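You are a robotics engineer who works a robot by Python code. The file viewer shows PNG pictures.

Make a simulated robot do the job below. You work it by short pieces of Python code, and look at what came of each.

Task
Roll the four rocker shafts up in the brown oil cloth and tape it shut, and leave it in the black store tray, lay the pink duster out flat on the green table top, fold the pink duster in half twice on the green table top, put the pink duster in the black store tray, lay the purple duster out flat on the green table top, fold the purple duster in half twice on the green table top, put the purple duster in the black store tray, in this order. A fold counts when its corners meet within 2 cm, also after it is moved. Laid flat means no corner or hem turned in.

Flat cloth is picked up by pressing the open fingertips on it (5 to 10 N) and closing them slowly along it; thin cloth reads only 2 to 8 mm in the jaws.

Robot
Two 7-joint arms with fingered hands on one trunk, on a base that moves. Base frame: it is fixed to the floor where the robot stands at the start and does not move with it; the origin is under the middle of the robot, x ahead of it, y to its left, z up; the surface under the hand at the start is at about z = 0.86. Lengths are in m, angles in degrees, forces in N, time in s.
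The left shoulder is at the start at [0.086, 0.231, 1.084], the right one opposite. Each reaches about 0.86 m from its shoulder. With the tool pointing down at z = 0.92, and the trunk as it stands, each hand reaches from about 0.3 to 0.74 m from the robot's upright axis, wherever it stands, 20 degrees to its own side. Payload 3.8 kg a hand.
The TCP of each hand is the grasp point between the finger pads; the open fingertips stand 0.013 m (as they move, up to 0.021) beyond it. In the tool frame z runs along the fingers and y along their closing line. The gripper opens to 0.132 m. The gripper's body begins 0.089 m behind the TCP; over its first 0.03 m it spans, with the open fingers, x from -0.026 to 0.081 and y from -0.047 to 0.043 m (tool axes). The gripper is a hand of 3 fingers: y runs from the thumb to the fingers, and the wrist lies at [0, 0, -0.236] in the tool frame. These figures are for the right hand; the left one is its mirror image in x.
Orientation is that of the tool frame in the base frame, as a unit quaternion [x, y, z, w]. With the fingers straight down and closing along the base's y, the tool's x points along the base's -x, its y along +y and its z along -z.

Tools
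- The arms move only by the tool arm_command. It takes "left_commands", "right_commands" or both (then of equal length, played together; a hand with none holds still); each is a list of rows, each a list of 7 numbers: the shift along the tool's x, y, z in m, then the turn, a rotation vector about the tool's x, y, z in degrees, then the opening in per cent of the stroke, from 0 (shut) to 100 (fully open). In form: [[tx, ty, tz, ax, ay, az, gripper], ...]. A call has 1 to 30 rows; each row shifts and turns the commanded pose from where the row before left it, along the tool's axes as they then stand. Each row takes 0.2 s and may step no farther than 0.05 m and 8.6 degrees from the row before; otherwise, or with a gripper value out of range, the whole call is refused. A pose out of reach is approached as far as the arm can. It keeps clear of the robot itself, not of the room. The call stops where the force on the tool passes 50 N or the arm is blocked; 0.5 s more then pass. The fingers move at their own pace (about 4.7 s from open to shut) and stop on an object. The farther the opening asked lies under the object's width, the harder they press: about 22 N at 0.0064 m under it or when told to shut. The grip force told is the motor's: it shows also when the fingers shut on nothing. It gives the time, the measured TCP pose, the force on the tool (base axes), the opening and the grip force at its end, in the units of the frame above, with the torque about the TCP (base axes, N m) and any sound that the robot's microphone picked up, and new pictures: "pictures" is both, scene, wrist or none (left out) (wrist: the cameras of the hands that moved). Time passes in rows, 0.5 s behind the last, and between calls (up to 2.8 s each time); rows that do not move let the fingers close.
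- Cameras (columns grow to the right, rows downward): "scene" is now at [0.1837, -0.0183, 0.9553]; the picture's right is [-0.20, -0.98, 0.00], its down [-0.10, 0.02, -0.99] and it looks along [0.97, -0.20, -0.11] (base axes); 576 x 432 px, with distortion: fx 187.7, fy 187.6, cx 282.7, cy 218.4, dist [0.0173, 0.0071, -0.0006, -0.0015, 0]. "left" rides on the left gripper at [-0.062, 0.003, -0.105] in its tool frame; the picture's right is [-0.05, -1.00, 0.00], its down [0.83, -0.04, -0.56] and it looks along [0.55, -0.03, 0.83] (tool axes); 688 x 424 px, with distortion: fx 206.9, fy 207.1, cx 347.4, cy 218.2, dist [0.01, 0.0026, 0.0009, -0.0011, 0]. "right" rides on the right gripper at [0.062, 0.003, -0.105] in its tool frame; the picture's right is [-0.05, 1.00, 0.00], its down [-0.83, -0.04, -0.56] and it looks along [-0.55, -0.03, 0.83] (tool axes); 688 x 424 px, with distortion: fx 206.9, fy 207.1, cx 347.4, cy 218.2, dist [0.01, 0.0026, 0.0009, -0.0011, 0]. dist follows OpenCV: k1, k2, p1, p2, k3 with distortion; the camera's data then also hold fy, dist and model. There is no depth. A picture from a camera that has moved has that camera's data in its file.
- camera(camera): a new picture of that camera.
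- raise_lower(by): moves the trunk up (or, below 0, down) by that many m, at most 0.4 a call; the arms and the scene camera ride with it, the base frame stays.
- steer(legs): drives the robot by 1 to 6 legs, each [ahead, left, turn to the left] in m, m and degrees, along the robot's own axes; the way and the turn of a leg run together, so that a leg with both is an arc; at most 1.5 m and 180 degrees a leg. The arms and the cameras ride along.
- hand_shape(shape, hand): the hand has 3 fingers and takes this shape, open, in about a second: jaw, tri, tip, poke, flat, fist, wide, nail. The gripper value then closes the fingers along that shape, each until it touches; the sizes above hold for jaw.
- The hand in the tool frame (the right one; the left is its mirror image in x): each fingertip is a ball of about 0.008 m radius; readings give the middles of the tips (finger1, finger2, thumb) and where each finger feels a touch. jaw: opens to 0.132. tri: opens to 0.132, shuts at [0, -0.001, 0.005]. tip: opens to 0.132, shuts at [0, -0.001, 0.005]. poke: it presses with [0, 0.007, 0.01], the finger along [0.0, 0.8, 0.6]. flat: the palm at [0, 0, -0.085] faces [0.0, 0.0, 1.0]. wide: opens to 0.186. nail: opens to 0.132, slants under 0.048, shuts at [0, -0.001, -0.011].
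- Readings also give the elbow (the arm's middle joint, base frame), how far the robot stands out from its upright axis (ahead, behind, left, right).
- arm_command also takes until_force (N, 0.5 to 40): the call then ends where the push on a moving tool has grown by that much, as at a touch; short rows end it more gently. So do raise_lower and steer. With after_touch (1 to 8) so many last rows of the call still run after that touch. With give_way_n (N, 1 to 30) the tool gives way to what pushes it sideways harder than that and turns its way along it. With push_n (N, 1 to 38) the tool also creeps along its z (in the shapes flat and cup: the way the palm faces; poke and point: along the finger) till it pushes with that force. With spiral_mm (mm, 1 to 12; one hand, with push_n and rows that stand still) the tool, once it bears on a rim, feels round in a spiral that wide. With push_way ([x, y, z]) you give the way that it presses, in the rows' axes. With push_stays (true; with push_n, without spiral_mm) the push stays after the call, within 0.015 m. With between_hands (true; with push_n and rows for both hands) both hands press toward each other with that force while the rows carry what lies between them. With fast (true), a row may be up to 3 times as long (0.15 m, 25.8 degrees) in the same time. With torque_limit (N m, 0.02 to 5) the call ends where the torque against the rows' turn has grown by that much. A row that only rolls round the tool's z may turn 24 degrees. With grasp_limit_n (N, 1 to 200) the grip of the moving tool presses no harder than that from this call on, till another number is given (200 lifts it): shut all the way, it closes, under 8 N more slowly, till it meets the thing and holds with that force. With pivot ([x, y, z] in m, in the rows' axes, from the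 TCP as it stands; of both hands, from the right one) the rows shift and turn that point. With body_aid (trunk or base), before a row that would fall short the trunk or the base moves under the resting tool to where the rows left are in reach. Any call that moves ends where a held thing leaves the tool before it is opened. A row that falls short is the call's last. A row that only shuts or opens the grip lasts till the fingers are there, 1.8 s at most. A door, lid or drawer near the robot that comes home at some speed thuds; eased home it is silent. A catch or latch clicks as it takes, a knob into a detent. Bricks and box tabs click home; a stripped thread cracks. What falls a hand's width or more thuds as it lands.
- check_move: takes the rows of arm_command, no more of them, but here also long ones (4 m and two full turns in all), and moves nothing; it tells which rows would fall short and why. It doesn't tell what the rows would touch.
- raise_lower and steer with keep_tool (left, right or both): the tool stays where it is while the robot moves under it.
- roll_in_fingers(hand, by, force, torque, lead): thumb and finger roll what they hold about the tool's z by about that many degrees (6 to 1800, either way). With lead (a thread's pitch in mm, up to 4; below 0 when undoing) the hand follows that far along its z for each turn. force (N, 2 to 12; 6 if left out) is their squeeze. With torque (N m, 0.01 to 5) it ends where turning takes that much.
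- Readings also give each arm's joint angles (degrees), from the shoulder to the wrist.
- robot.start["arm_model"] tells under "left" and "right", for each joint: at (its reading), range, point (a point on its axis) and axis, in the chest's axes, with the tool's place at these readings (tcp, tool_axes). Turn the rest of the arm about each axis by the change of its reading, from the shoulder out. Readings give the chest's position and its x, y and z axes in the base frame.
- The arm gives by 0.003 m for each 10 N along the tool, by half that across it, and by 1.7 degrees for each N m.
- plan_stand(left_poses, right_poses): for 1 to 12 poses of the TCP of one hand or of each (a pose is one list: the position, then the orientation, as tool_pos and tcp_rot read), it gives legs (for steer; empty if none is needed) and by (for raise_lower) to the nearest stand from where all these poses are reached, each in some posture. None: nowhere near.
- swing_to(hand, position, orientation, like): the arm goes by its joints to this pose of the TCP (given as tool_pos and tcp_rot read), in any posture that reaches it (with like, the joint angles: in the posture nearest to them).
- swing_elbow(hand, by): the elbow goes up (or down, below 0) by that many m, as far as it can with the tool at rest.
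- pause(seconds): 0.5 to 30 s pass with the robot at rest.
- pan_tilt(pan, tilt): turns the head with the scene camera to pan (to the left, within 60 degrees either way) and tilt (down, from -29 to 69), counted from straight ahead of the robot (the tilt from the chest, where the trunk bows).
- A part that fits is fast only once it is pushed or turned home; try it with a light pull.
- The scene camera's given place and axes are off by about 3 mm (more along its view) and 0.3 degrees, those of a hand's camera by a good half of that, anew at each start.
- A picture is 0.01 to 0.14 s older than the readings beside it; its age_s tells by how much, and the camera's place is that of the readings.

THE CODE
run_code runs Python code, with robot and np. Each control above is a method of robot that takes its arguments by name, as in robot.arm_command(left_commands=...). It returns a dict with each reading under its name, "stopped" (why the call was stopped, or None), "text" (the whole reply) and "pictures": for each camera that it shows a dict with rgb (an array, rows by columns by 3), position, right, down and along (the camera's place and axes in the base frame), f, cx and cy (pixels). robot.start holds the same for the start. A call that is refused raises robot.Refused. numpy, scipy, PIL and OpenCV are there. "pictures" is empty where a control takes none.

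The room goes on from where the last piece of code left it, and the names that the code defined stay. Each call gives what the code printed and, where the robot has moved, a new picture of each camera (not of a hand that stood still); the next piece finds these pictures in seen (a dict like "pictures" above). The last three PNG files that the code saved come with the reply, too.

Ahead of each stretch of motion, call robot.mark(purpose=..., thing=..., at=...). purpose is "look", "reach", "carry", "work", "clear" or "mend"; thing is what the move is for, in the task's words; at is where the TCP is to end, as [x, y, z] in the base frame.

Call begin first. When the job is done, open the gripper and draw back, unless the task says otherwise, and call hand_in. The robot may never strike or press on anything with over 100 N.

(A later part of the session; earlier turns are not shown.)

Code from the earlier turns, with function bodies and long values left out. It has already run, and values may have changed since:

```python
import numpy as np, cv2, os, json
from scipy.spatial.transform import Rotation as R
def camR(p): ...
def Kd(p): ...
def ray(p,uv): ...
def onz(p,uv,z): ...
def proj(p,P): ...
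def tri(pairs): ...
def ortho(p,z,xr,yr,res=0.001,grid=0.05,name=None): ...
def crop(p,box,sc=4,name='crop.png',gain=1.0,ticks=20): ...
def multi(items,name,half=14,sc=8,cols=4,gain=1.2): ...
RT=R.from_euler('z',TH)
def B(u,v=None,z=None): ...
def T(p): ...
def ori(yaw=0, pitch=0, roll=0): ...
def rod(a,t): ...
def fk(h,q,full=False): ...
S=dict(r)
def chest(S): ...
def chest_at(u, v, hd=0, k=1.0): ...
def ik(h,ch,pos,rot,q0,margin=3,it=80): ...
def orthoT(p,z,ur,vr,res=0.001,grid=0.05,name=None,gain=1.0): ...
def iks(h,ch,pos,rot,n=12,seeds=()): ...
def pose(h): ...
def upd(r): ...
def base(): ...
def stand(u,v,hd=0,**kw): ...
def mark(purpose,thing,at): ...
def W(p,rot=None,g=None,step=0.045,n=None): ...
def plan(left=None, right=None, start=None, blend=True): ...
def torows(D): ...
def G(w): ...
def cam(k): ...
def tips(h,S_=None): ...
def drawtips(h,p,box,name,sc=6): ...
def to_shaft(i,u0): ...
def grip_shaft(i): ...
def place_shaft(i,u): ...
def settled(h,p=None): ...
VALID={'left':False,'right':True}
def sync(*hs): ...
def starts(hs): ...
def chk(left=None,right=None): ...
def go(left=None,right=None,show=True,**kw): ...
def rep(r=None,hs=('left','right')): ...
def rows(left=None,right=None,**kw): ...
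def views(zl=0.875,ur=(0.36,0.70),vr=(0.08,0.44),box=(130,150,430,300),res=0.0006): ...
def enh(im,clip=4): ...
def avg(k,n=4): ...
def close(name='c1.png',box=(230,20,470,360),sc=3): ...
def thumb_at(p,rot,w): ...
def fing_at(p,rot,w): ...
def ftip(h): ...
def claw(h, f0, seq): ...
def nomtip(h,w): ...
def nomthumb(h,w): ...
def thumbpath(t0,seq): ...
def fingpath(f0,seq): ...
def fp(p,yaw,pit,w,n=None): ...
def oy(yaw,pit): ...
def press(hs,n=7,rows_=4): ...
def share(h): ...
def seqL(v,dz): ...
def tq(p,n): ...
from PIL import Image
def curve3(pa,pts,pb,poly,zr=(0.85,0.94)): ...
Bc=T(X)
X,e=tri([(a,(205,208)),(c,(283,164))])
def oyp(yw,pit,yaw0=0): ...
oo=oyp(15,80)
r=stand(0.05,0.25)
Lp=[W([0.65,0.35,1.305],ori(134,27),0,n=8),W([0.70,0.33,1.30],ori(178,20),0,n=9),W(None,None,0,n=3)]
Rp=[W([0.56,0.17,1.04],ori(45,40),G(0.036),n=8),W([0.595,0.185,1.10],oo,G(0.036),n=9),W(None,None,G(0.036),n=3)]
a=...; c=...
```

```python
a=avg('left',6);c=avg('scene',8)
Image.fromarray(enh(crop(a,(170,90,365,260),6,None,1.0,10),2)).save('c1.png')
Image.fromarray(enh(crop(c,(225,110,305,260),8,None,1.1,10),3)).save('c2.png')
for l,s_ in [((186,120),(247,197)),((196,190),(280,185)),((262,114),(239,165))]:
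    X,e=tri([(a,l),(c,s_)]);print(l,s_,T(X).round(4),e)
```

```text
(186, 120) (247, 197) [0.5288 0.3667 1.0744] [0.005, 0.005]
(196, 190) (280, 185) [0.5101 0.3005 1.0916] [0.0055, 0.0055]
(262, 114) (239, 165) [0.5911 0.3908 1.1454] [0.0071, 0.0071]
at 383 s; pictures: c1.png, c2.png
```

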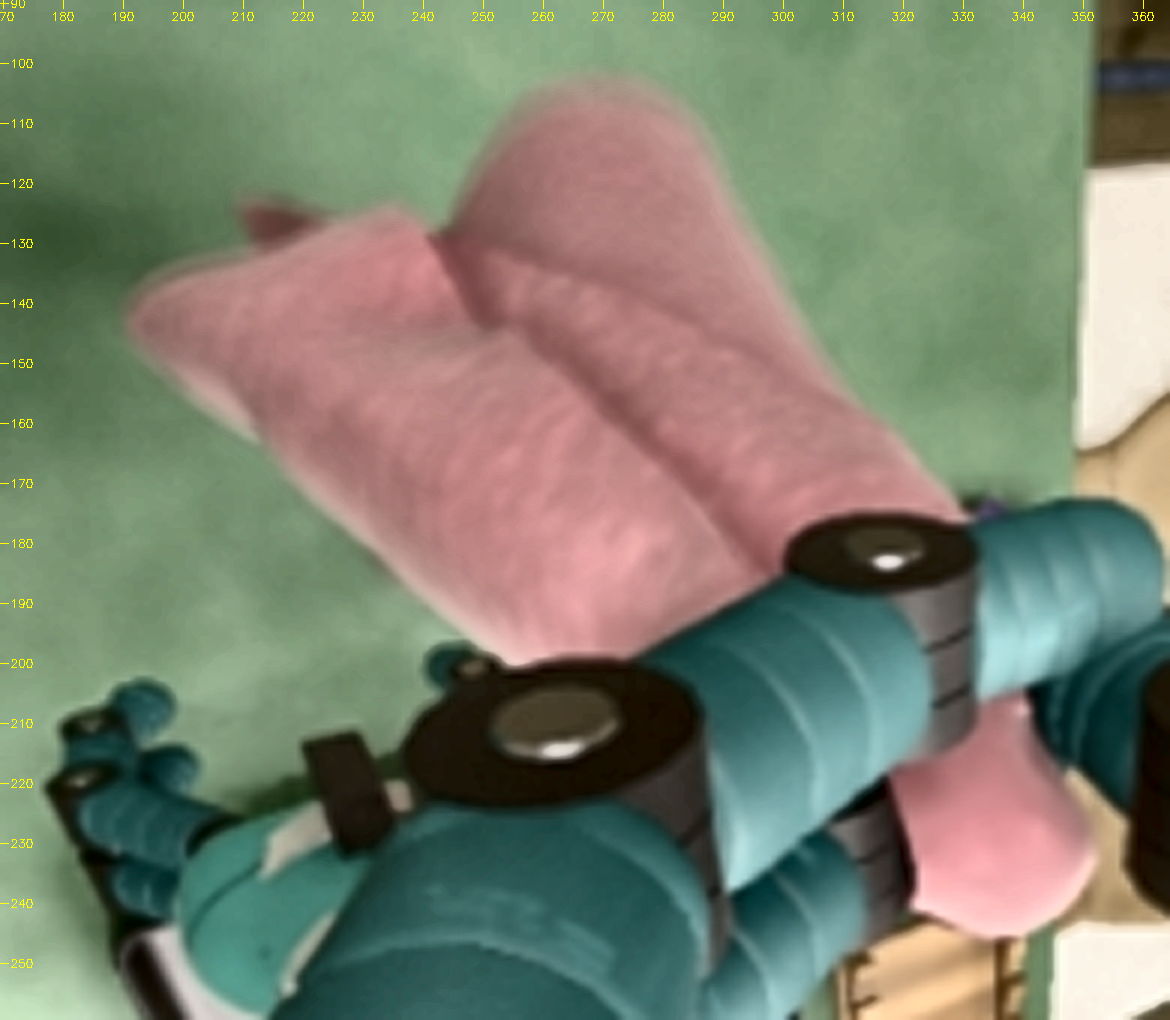

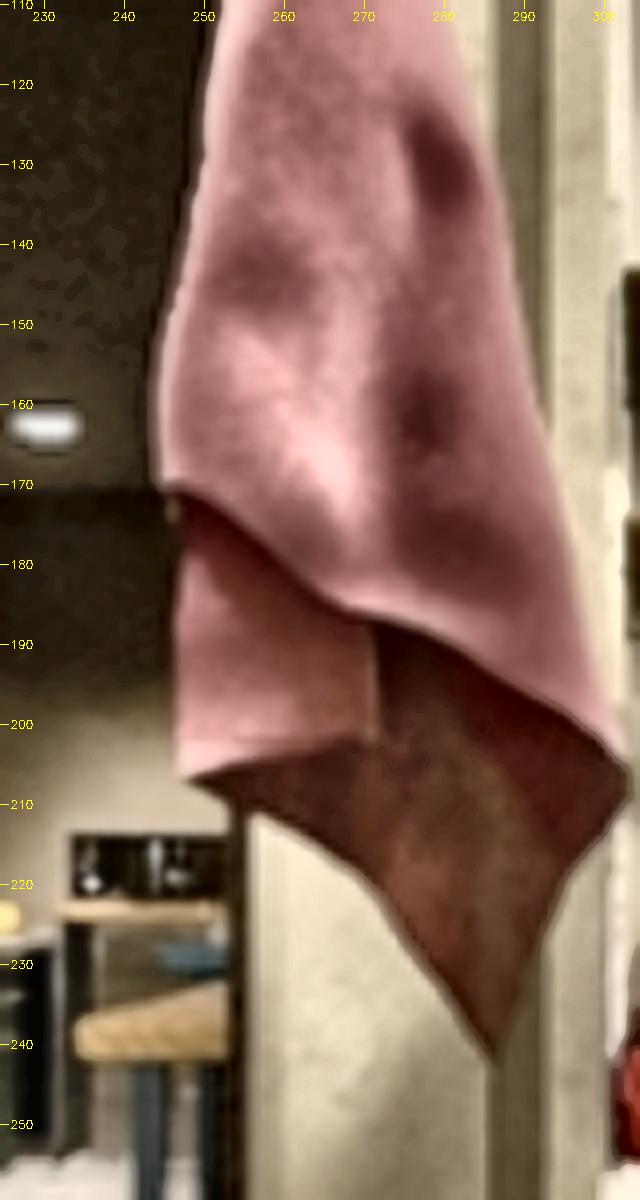

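```python
ims=[];ims2=[]
for i in range(3):
    a=cam('left');c=cam('scene');print(a.get('age_s'),c.get('age_s'))
    ims.append(enh(crop(a,(170,90,320,240),4,None,1.0,10),2));ims2.append(enh(crop(c,(225,50,315,260),5,None,1.1,10),2))
Image.fromarray(np.hstack(ims)).save('c1.png');Image.fromarray(np.hstack(ims2)).save('c2.png')
```

```text
0.128 0.107
0.128 0.107
0.128 0.107
at 383 s; pictures: c1.png, c2.png
```

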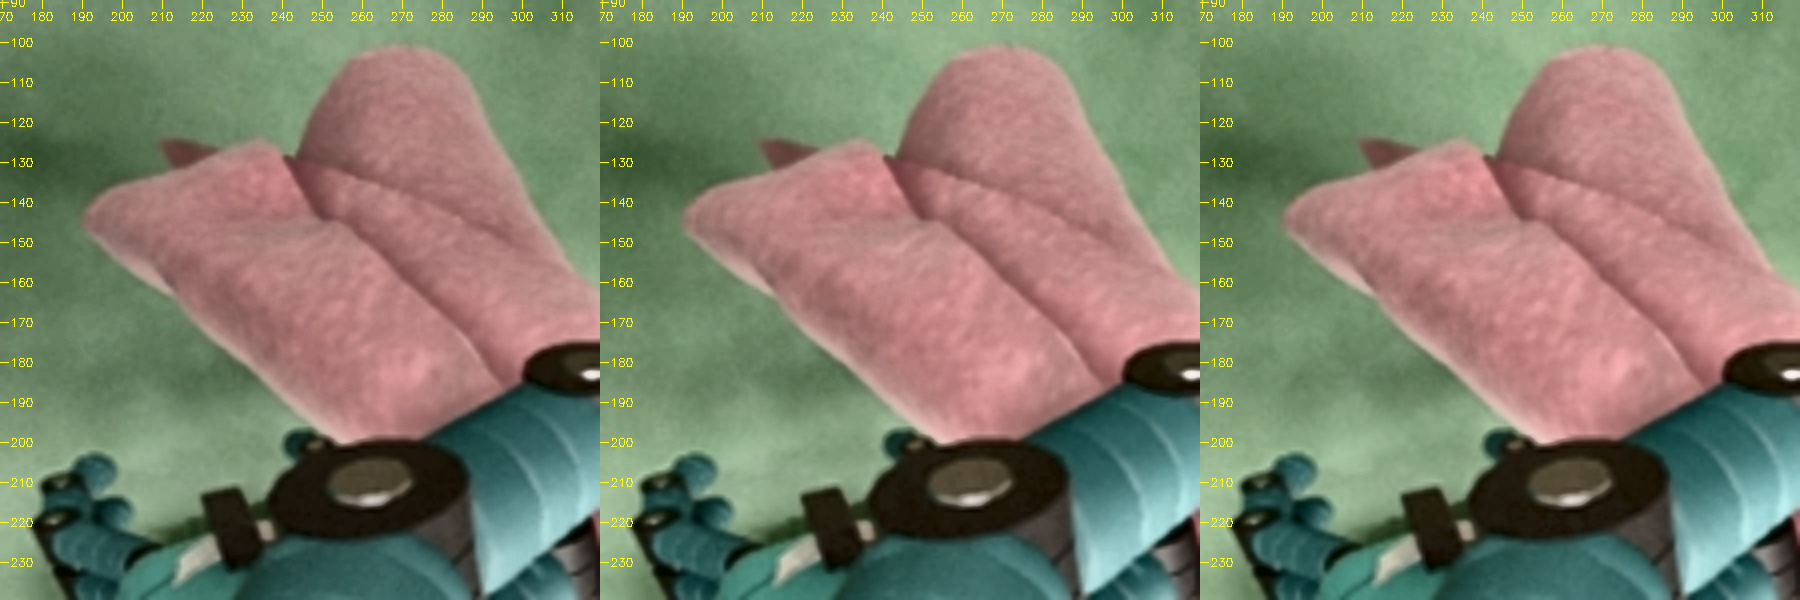

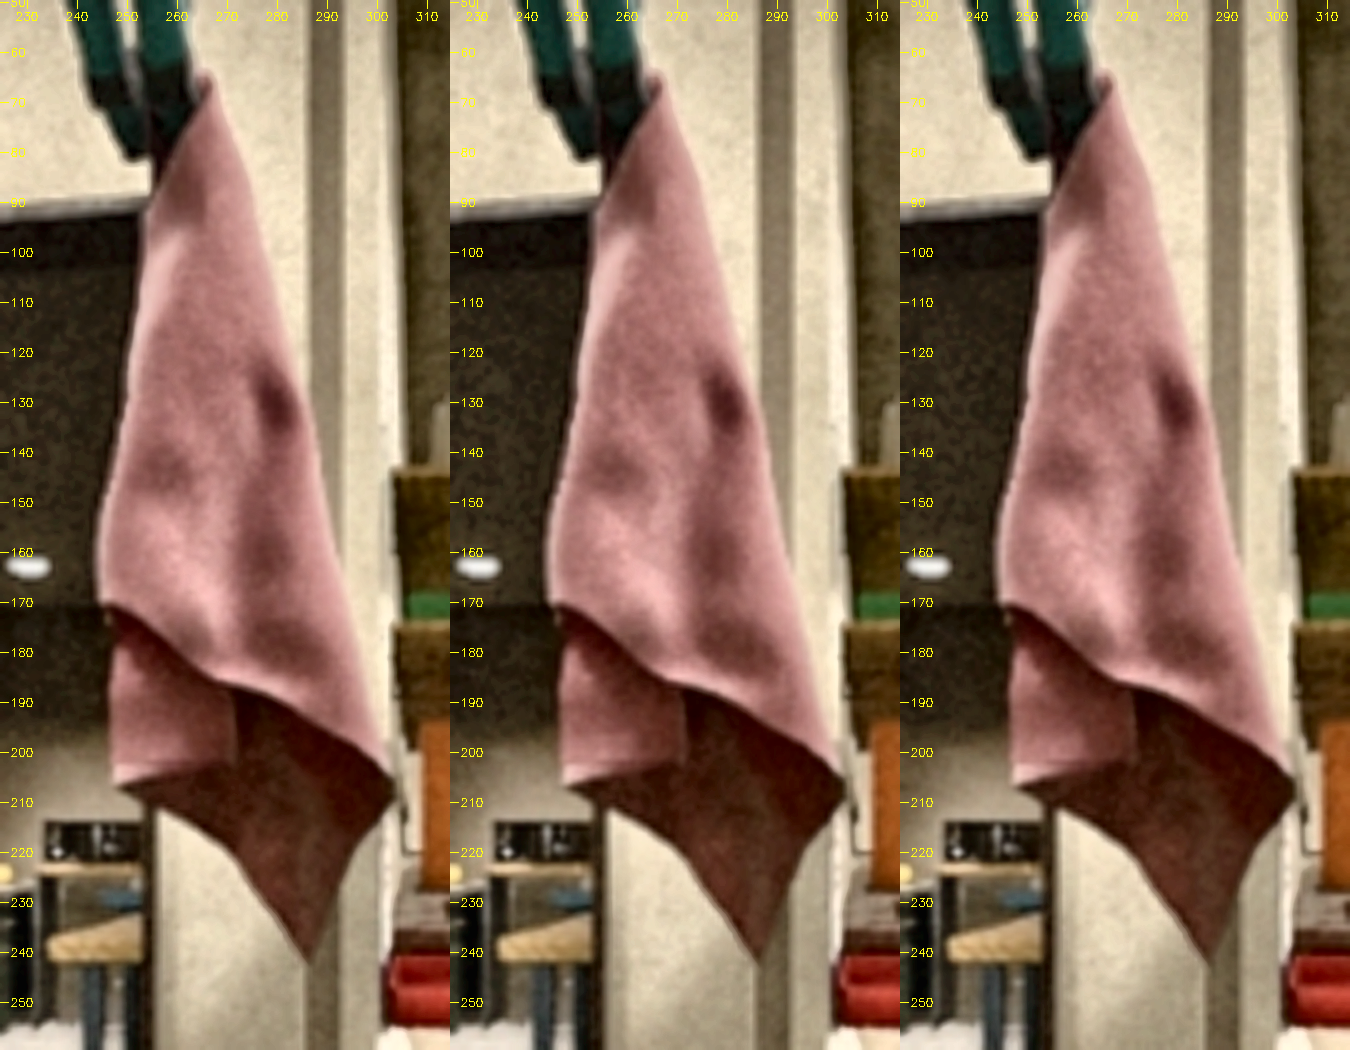

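```python
a=avg('left',6);c=avg('scene',8)
for l,s_ in [((234,124),(245,170)),((240,127),(246,174)),((209,125),(272,202)),((190,145),(267,186)),((270,101),(247,206)),((250,144),(247,145)),((213,163),(303,207))]:
    X,e=tri([(a,l),(c,s_)]);print(l,s_,T(X).round(4),e,round(np.linalg.norm(T(X)-pose('left')[0]),3))
print(pose('left')[0])
Image.fromarray(enh(crop(c,(235,150,285,215),16,None,1.2,10),3)).save('c2.png')
Image.fromarray(enh(crop(a,(185,105,275,175),12,None,1.0,10),4)).save('c1.png')
```

```text
(234, 124) (245, 170) [0.5667 0.3755 1.1283] [0.0022, 0.0022] 0.183
(240, 127) (246, 174) [0.572  0.3733 1.1227] [0.0044, 0.0044] 0.187
(209, 125) (272, 202) [0.552  0.3445 1.0655] [0.0188, 0.0188] 0.246
(190, 145) (267, 186) [0.5238 0.3378 1.089 ] [0.0099, 0.0099] 0.23
(270, 101) (247, 206) [0.627  0.3911 1.0677] [0.0031, 0.0031] 0.246
(250, 144) (247, 145) [0.5682 0.3688 1.1743] [0.0056, 0.0056] 0.137
(213, 163) (303, 207) [0.5397 0.2919 1.0531] [0.0197, 0.0197] 0.268
[0.58929528 0.35642441 1.3086    ]
at 383 s; pictures: c2.png, c1.png
```

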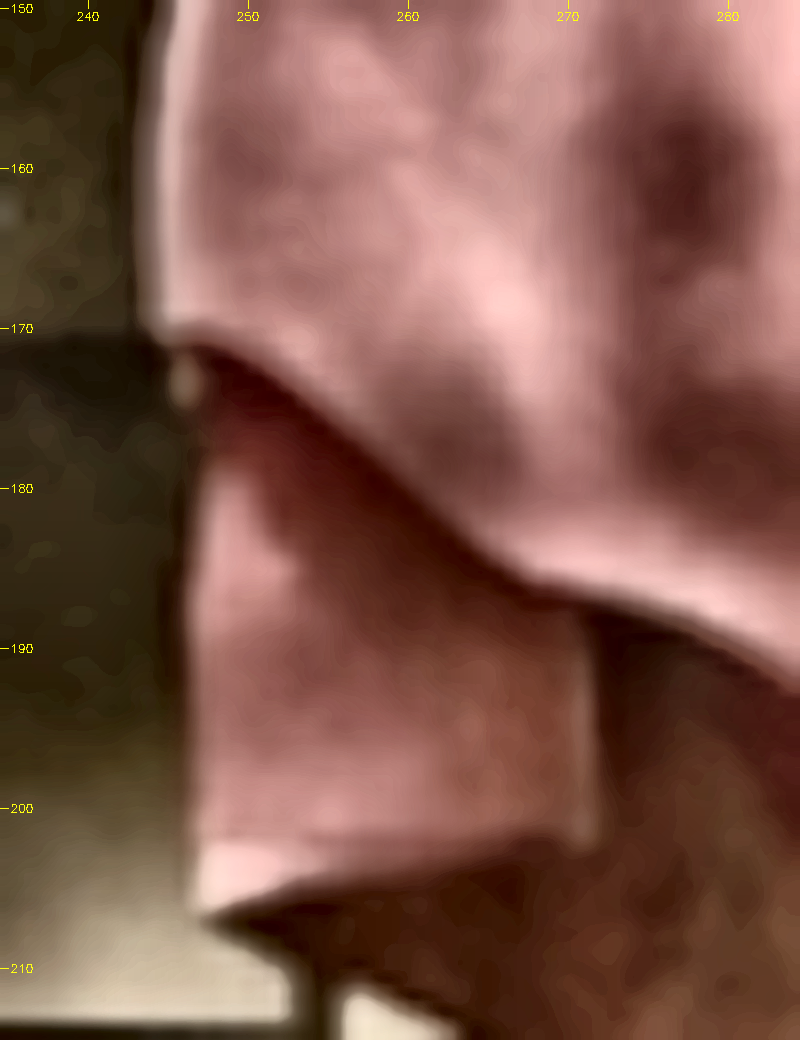

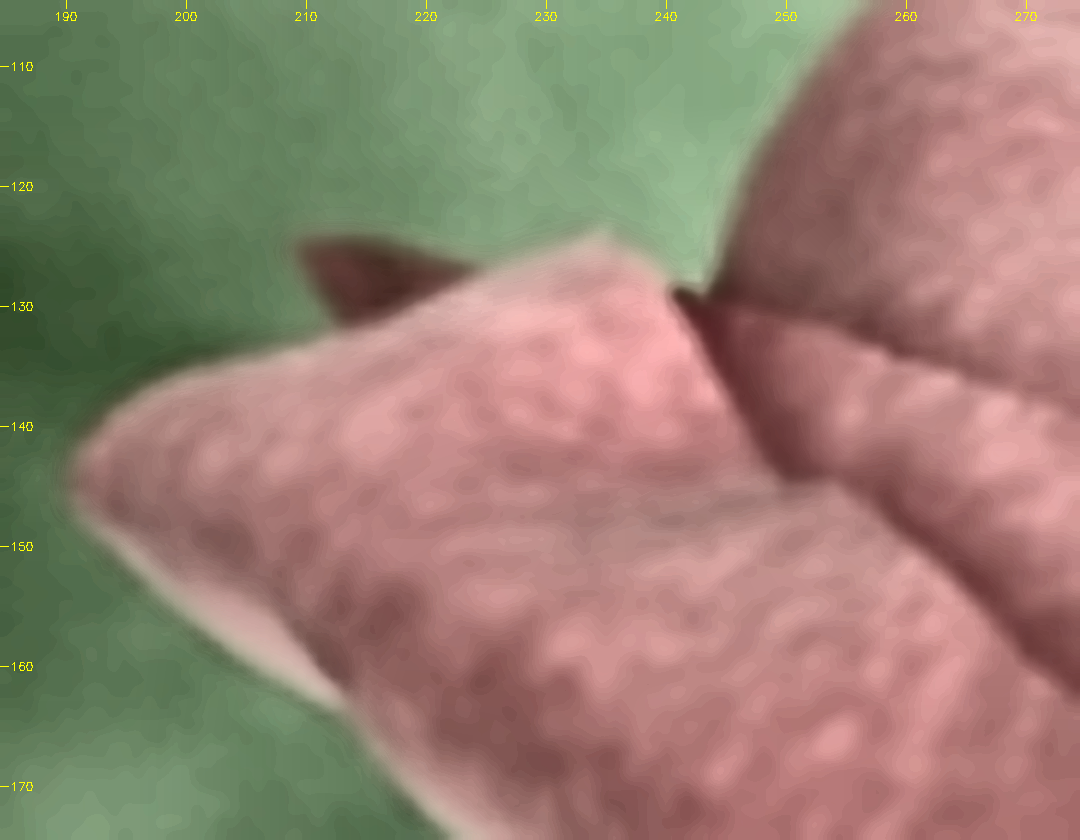

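```python
oo=oyp(10,75)
for yl,pl in [(198,15),(190,18),(182,20)]:
    Lp=[W([0.62,0.36,1.30],ori((90+yl)/2,26),0,n=10),W([0.65,0.35,1.29],ori(yl,pl),0,n=12),W(None,None,0,n=3)]
    Rp=[W([0.53,0.19,1.03],ori(45,36),G(0.03),n=10),W([0.55,0.23,1.09],oo,G(0.03),n=12),W(None,None,G(0.03),n=3)]
    if chk(Lp,Rp):
        mark('reach','pink duster',[0.55,0.23,1.09])
        go(Lp,Rp);break
```

```text
25 ['every row is in reach']
t 388.5 stopped: None
 left: T[0.6485 0.3502 1.2904] z[ 0.26 -0.   -0.97] y[ 0.3  -0.95  0.08] F[ 0.2 -0.1  0. ] w0.0 gf22.5 q[145, 34, -76, 31, -82, 111, 139]
 right: T[0.5488 0.2299 1.0901] z[ 0.95  0.16 -0.26] y[-0.17  0.99  0.  ] F[ 0.  -0.8  0. ] w0.0292 gf0.1 q[106, 48, -74, 139, 20, -102, 7]
  > stops so far: 1
at 389 s; pictures: scene, right, left
```

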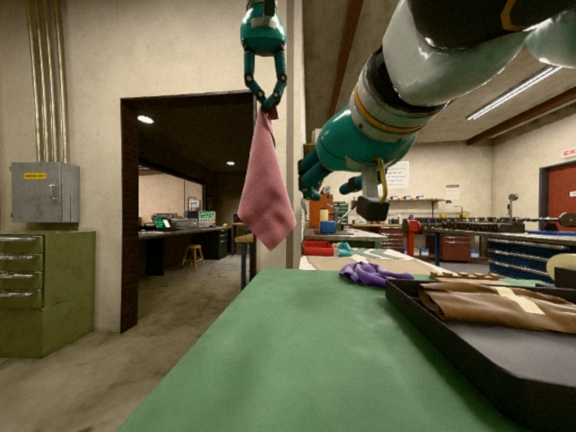

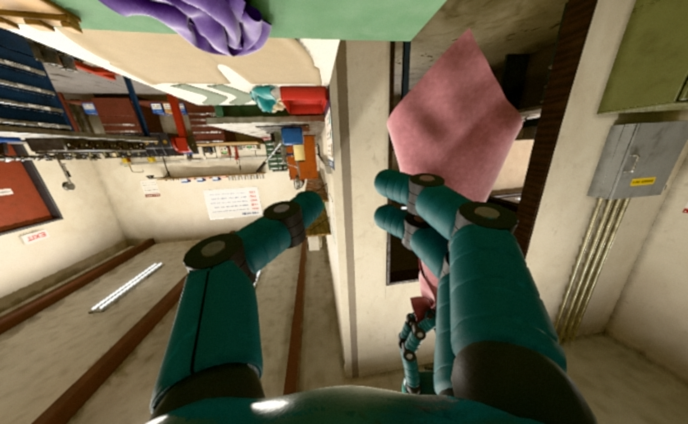

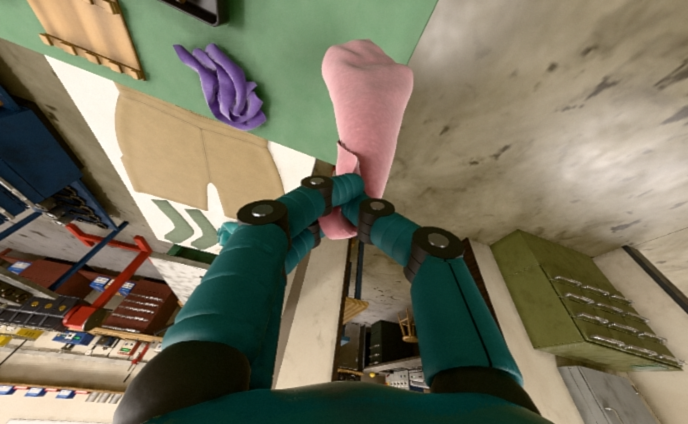

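```python
_=[cam('scene') for i in range(3)]
a=avg('left',3);b=avg('right',3);c=avg('scene',3)
uv=proj(c,B(0.65,0.34,1.13)).astype(int);print(uv)
Image.fromarray(enh(crop(c,(uv[0]-60,uv[1]-90,uv[0]+60,uv[1]+90),6,None,1.1,10),2)).save('c2.png')
Image.fromarray(np.hstack([enh(crop(a,(220,30,470,280),4,None,1.0,20),2),enh(crop(b,(150,60,400,310),4,None,1.0,20),2)])).save('c1.png')
```

```text
[274 177]
at 394 s; pictures: c2.png, c1.png
```

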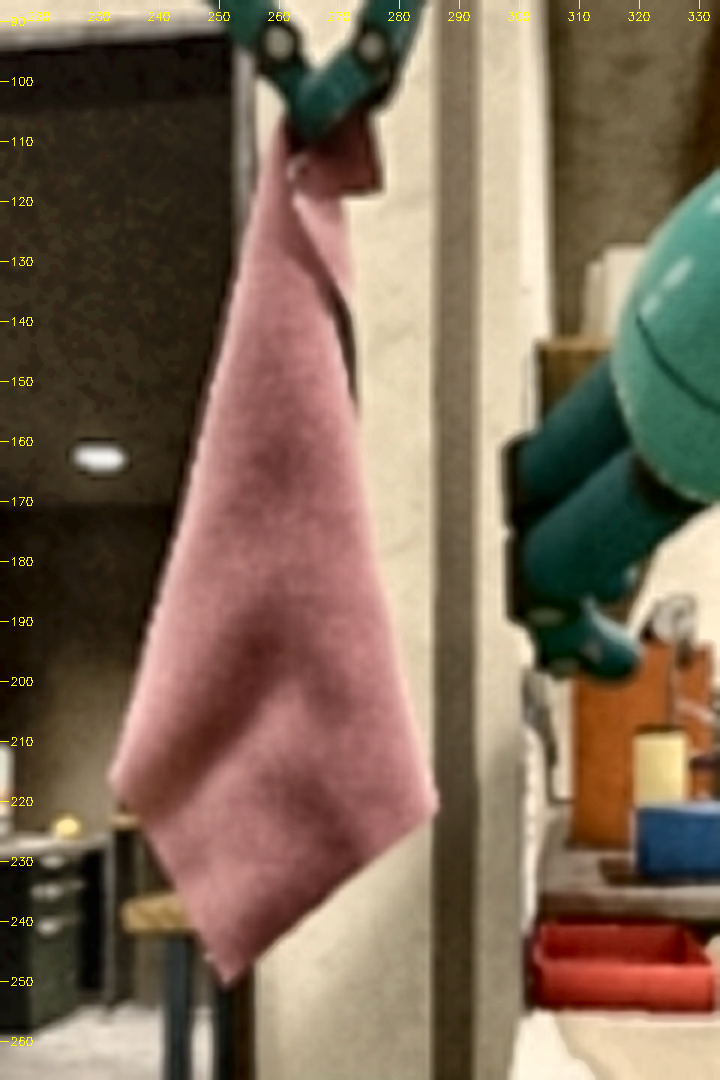

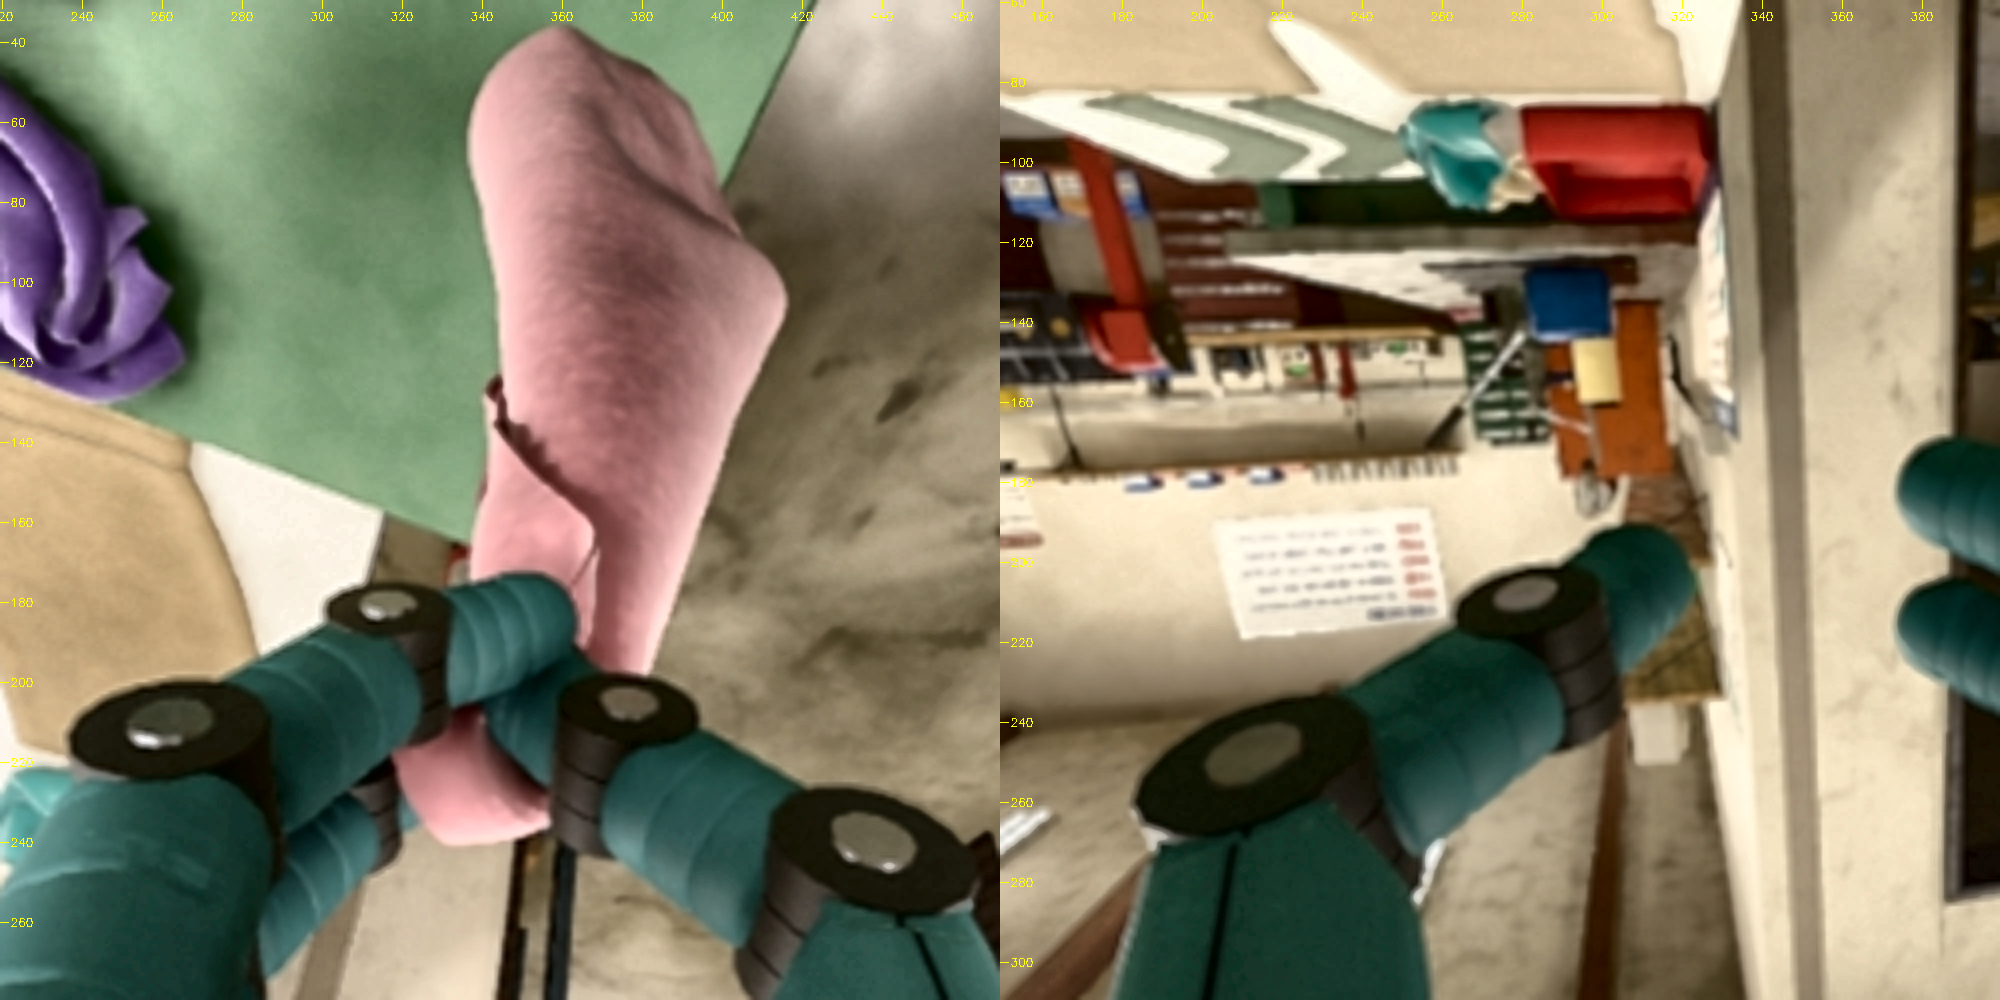

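```python
ims=[];im2=[]
for i in range(3):
    upd(robot.pause(seconds=1.0))
    a=cam('left');c=cam('scene');b=cam('right')
    ims.append(enh(crop(c,(215,90,315,265),5,None,1.1,10),2));im2.append(enh(crop(b,(370,10,550,350),3,None,1.0,20),2))
Image.fromarray(np.hstack(ims)).save('c2.png');Image.fromarray(np.hstack(im2)).save('c1.png')
```

```text
at 398 s; pictures: scene, c2.png, c1.png
```

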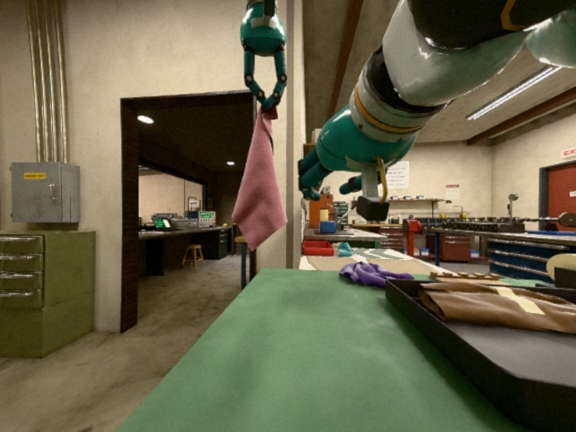

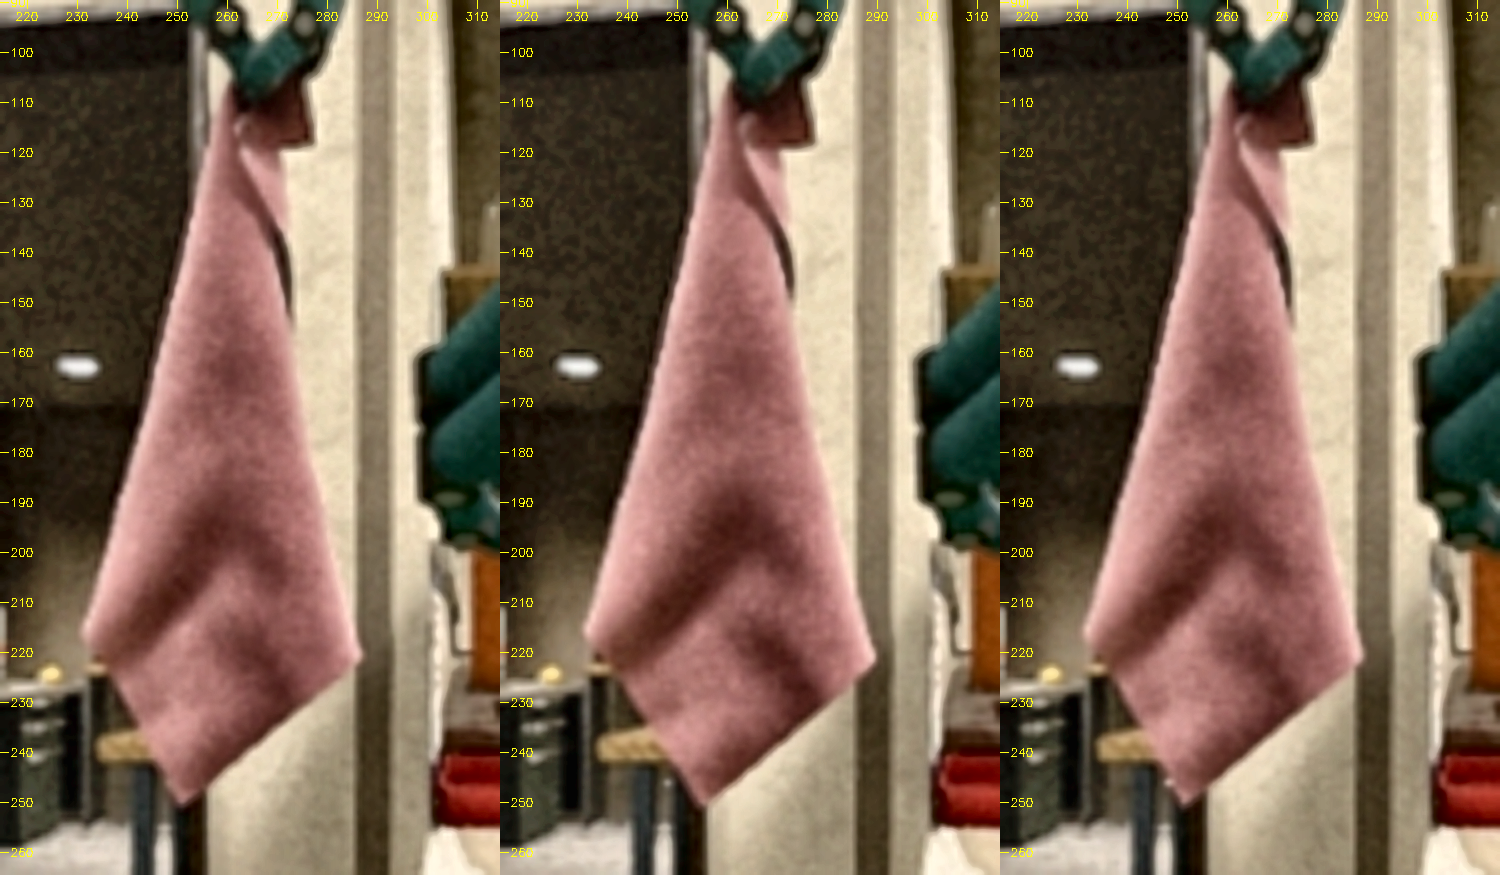

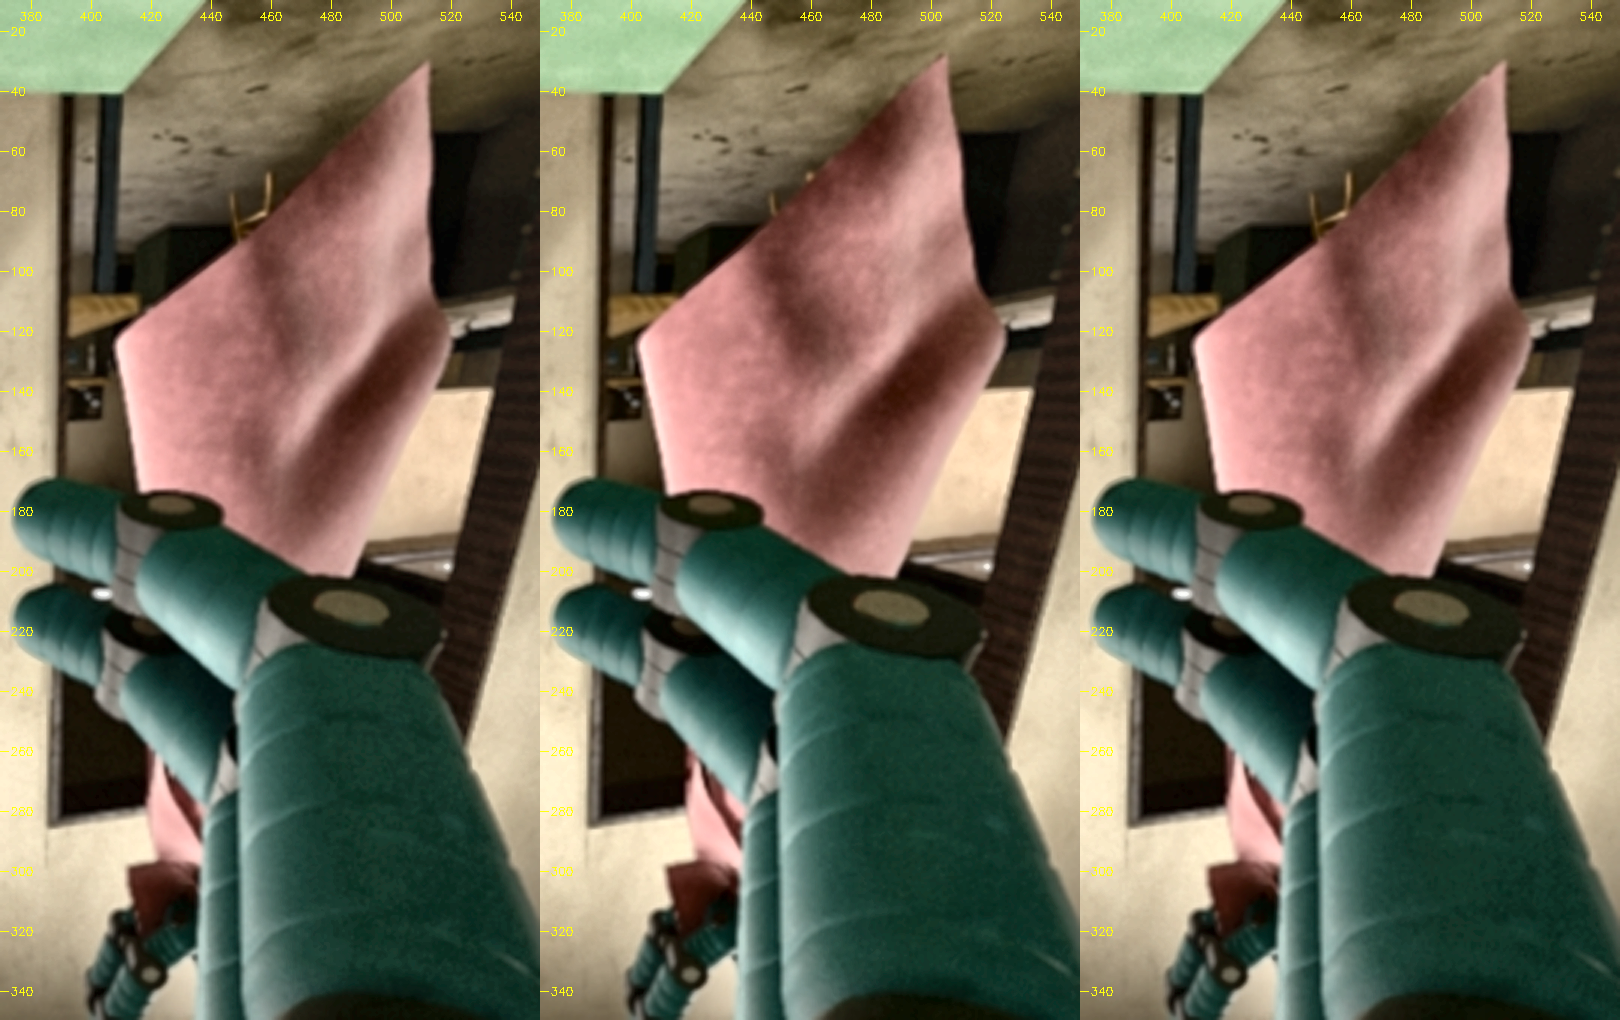

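```python
Lp=[W([0.655,0.35,1.28],ori(135,15),0,n=12),W([0.66,0.35,1.275],ori(70,15),0,n=13),W(None,None,0,n=4)]
if chk(Lp,None):
    mark('work','pink duster',[0.66,0.35,1.275])
    go(Lp,None)
def look3(cx=(215,90,325,275)):
    a=cam('left');c=cam('scene');b=cam('right')
    Image.fromarray(enh(crop(c,cx,6,None,1.1,10),2)).save('c2.png')
    Image.fromarray(np.hstack([enh(crop(a,(200,20,460,300),3,None,1.0,20),2),enh(crop(b,(300,10,560,290),3,None,1.0,20),2)])).save('c1.png')
    return a,b,c
upd(robot.pause(seconds=2.0));a,b,c=look3()
```

```text
29 ['every row is in reach']
t 403.6 stopped: None
 left: T[0.6591 0.3497 1.2752] z[ 0.26  0.   -0.97] y[-0.91  0.34 -0.24] F[-0.5  0.1 -0.1] w0.0 gf22.2 q[142, 33, -75, 31, -85, 110, 11]
  > stops so far: 1
at 406 s; pictures: scene, left, c2.png, c1.png
```

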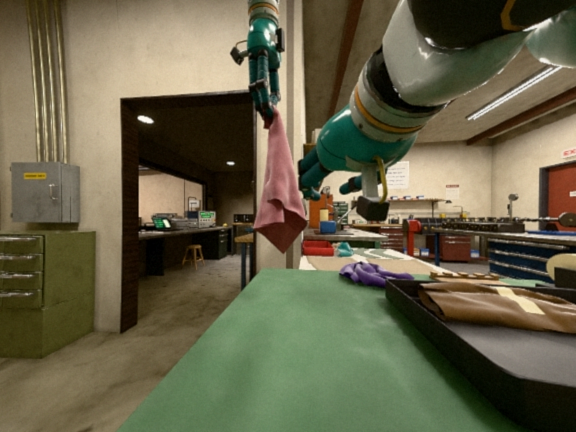

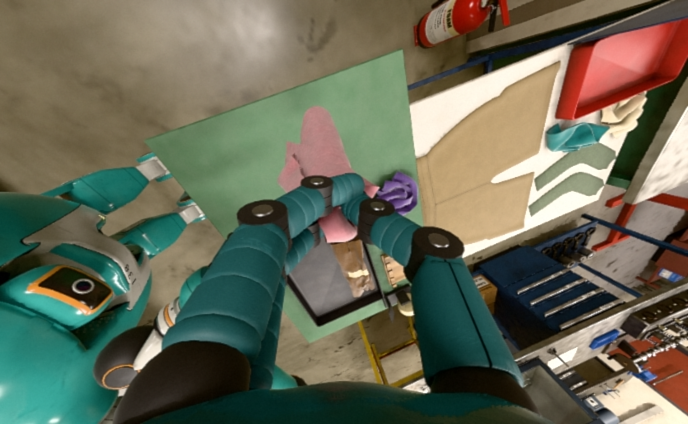

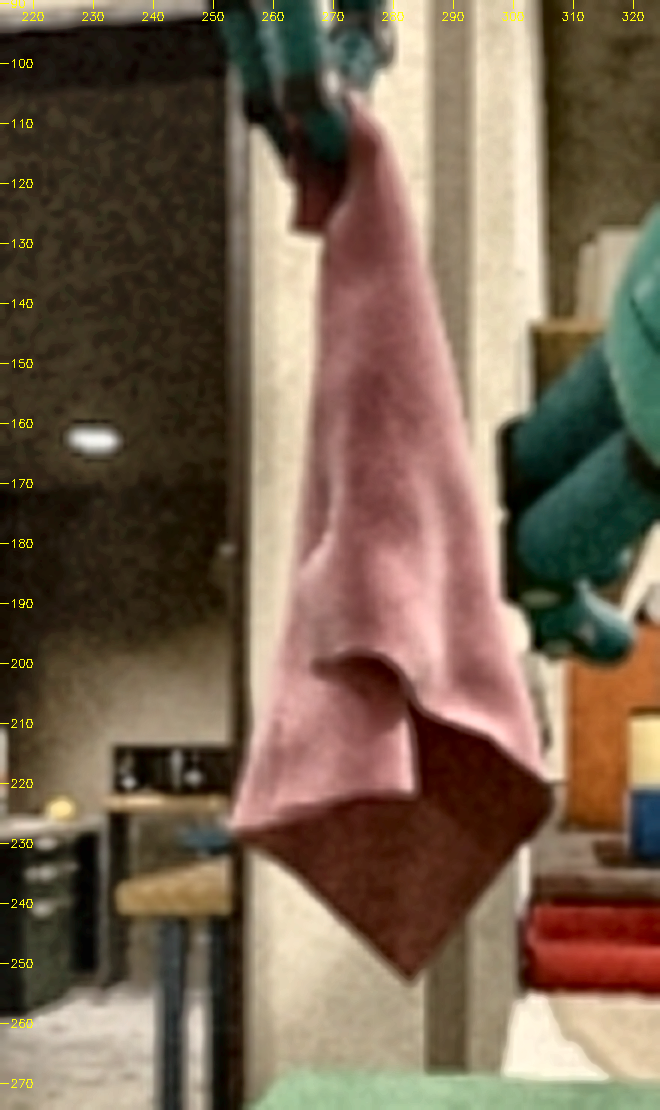

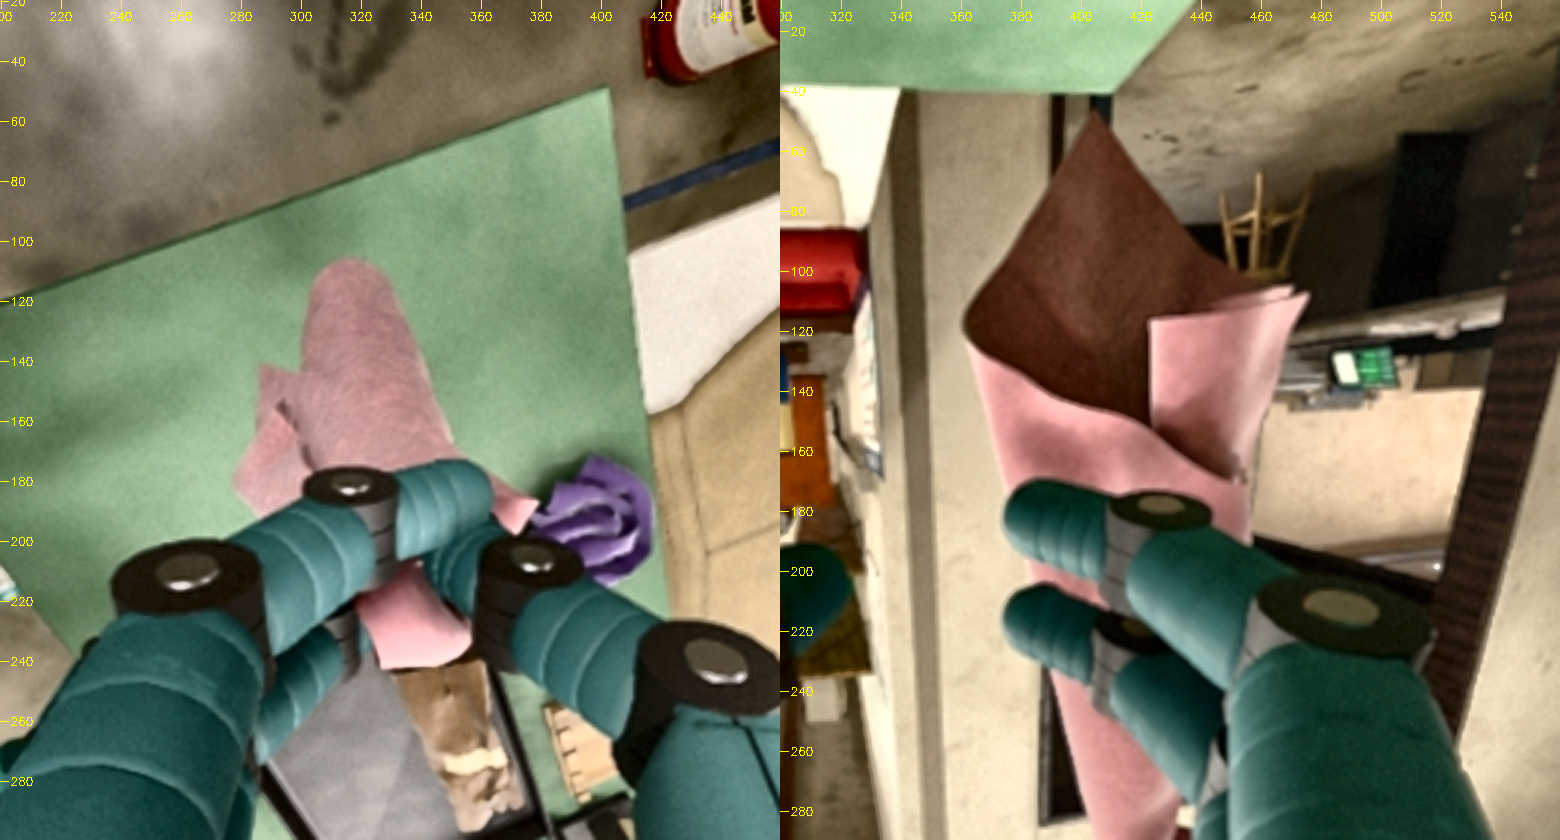

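```python
_=[cam('scene') for i in range(3)]
a=avg('left',4);b=avg('right',4);c=avg('scene',6)
Image.fromarray(np.hstack([enh(crop(c,(245,185,315,260),10,None,1.1,10),3),enh(crop(b,(350,40,500,190),5,None,1.0,10),2)])).save('c2.png')
Image.fromarray(enh(crop(a,(265,95,385,215),7,None,1.0,10),4)).save('c1.png')
```

```text
at 406 s; pictures: c2.png, c1.png
```

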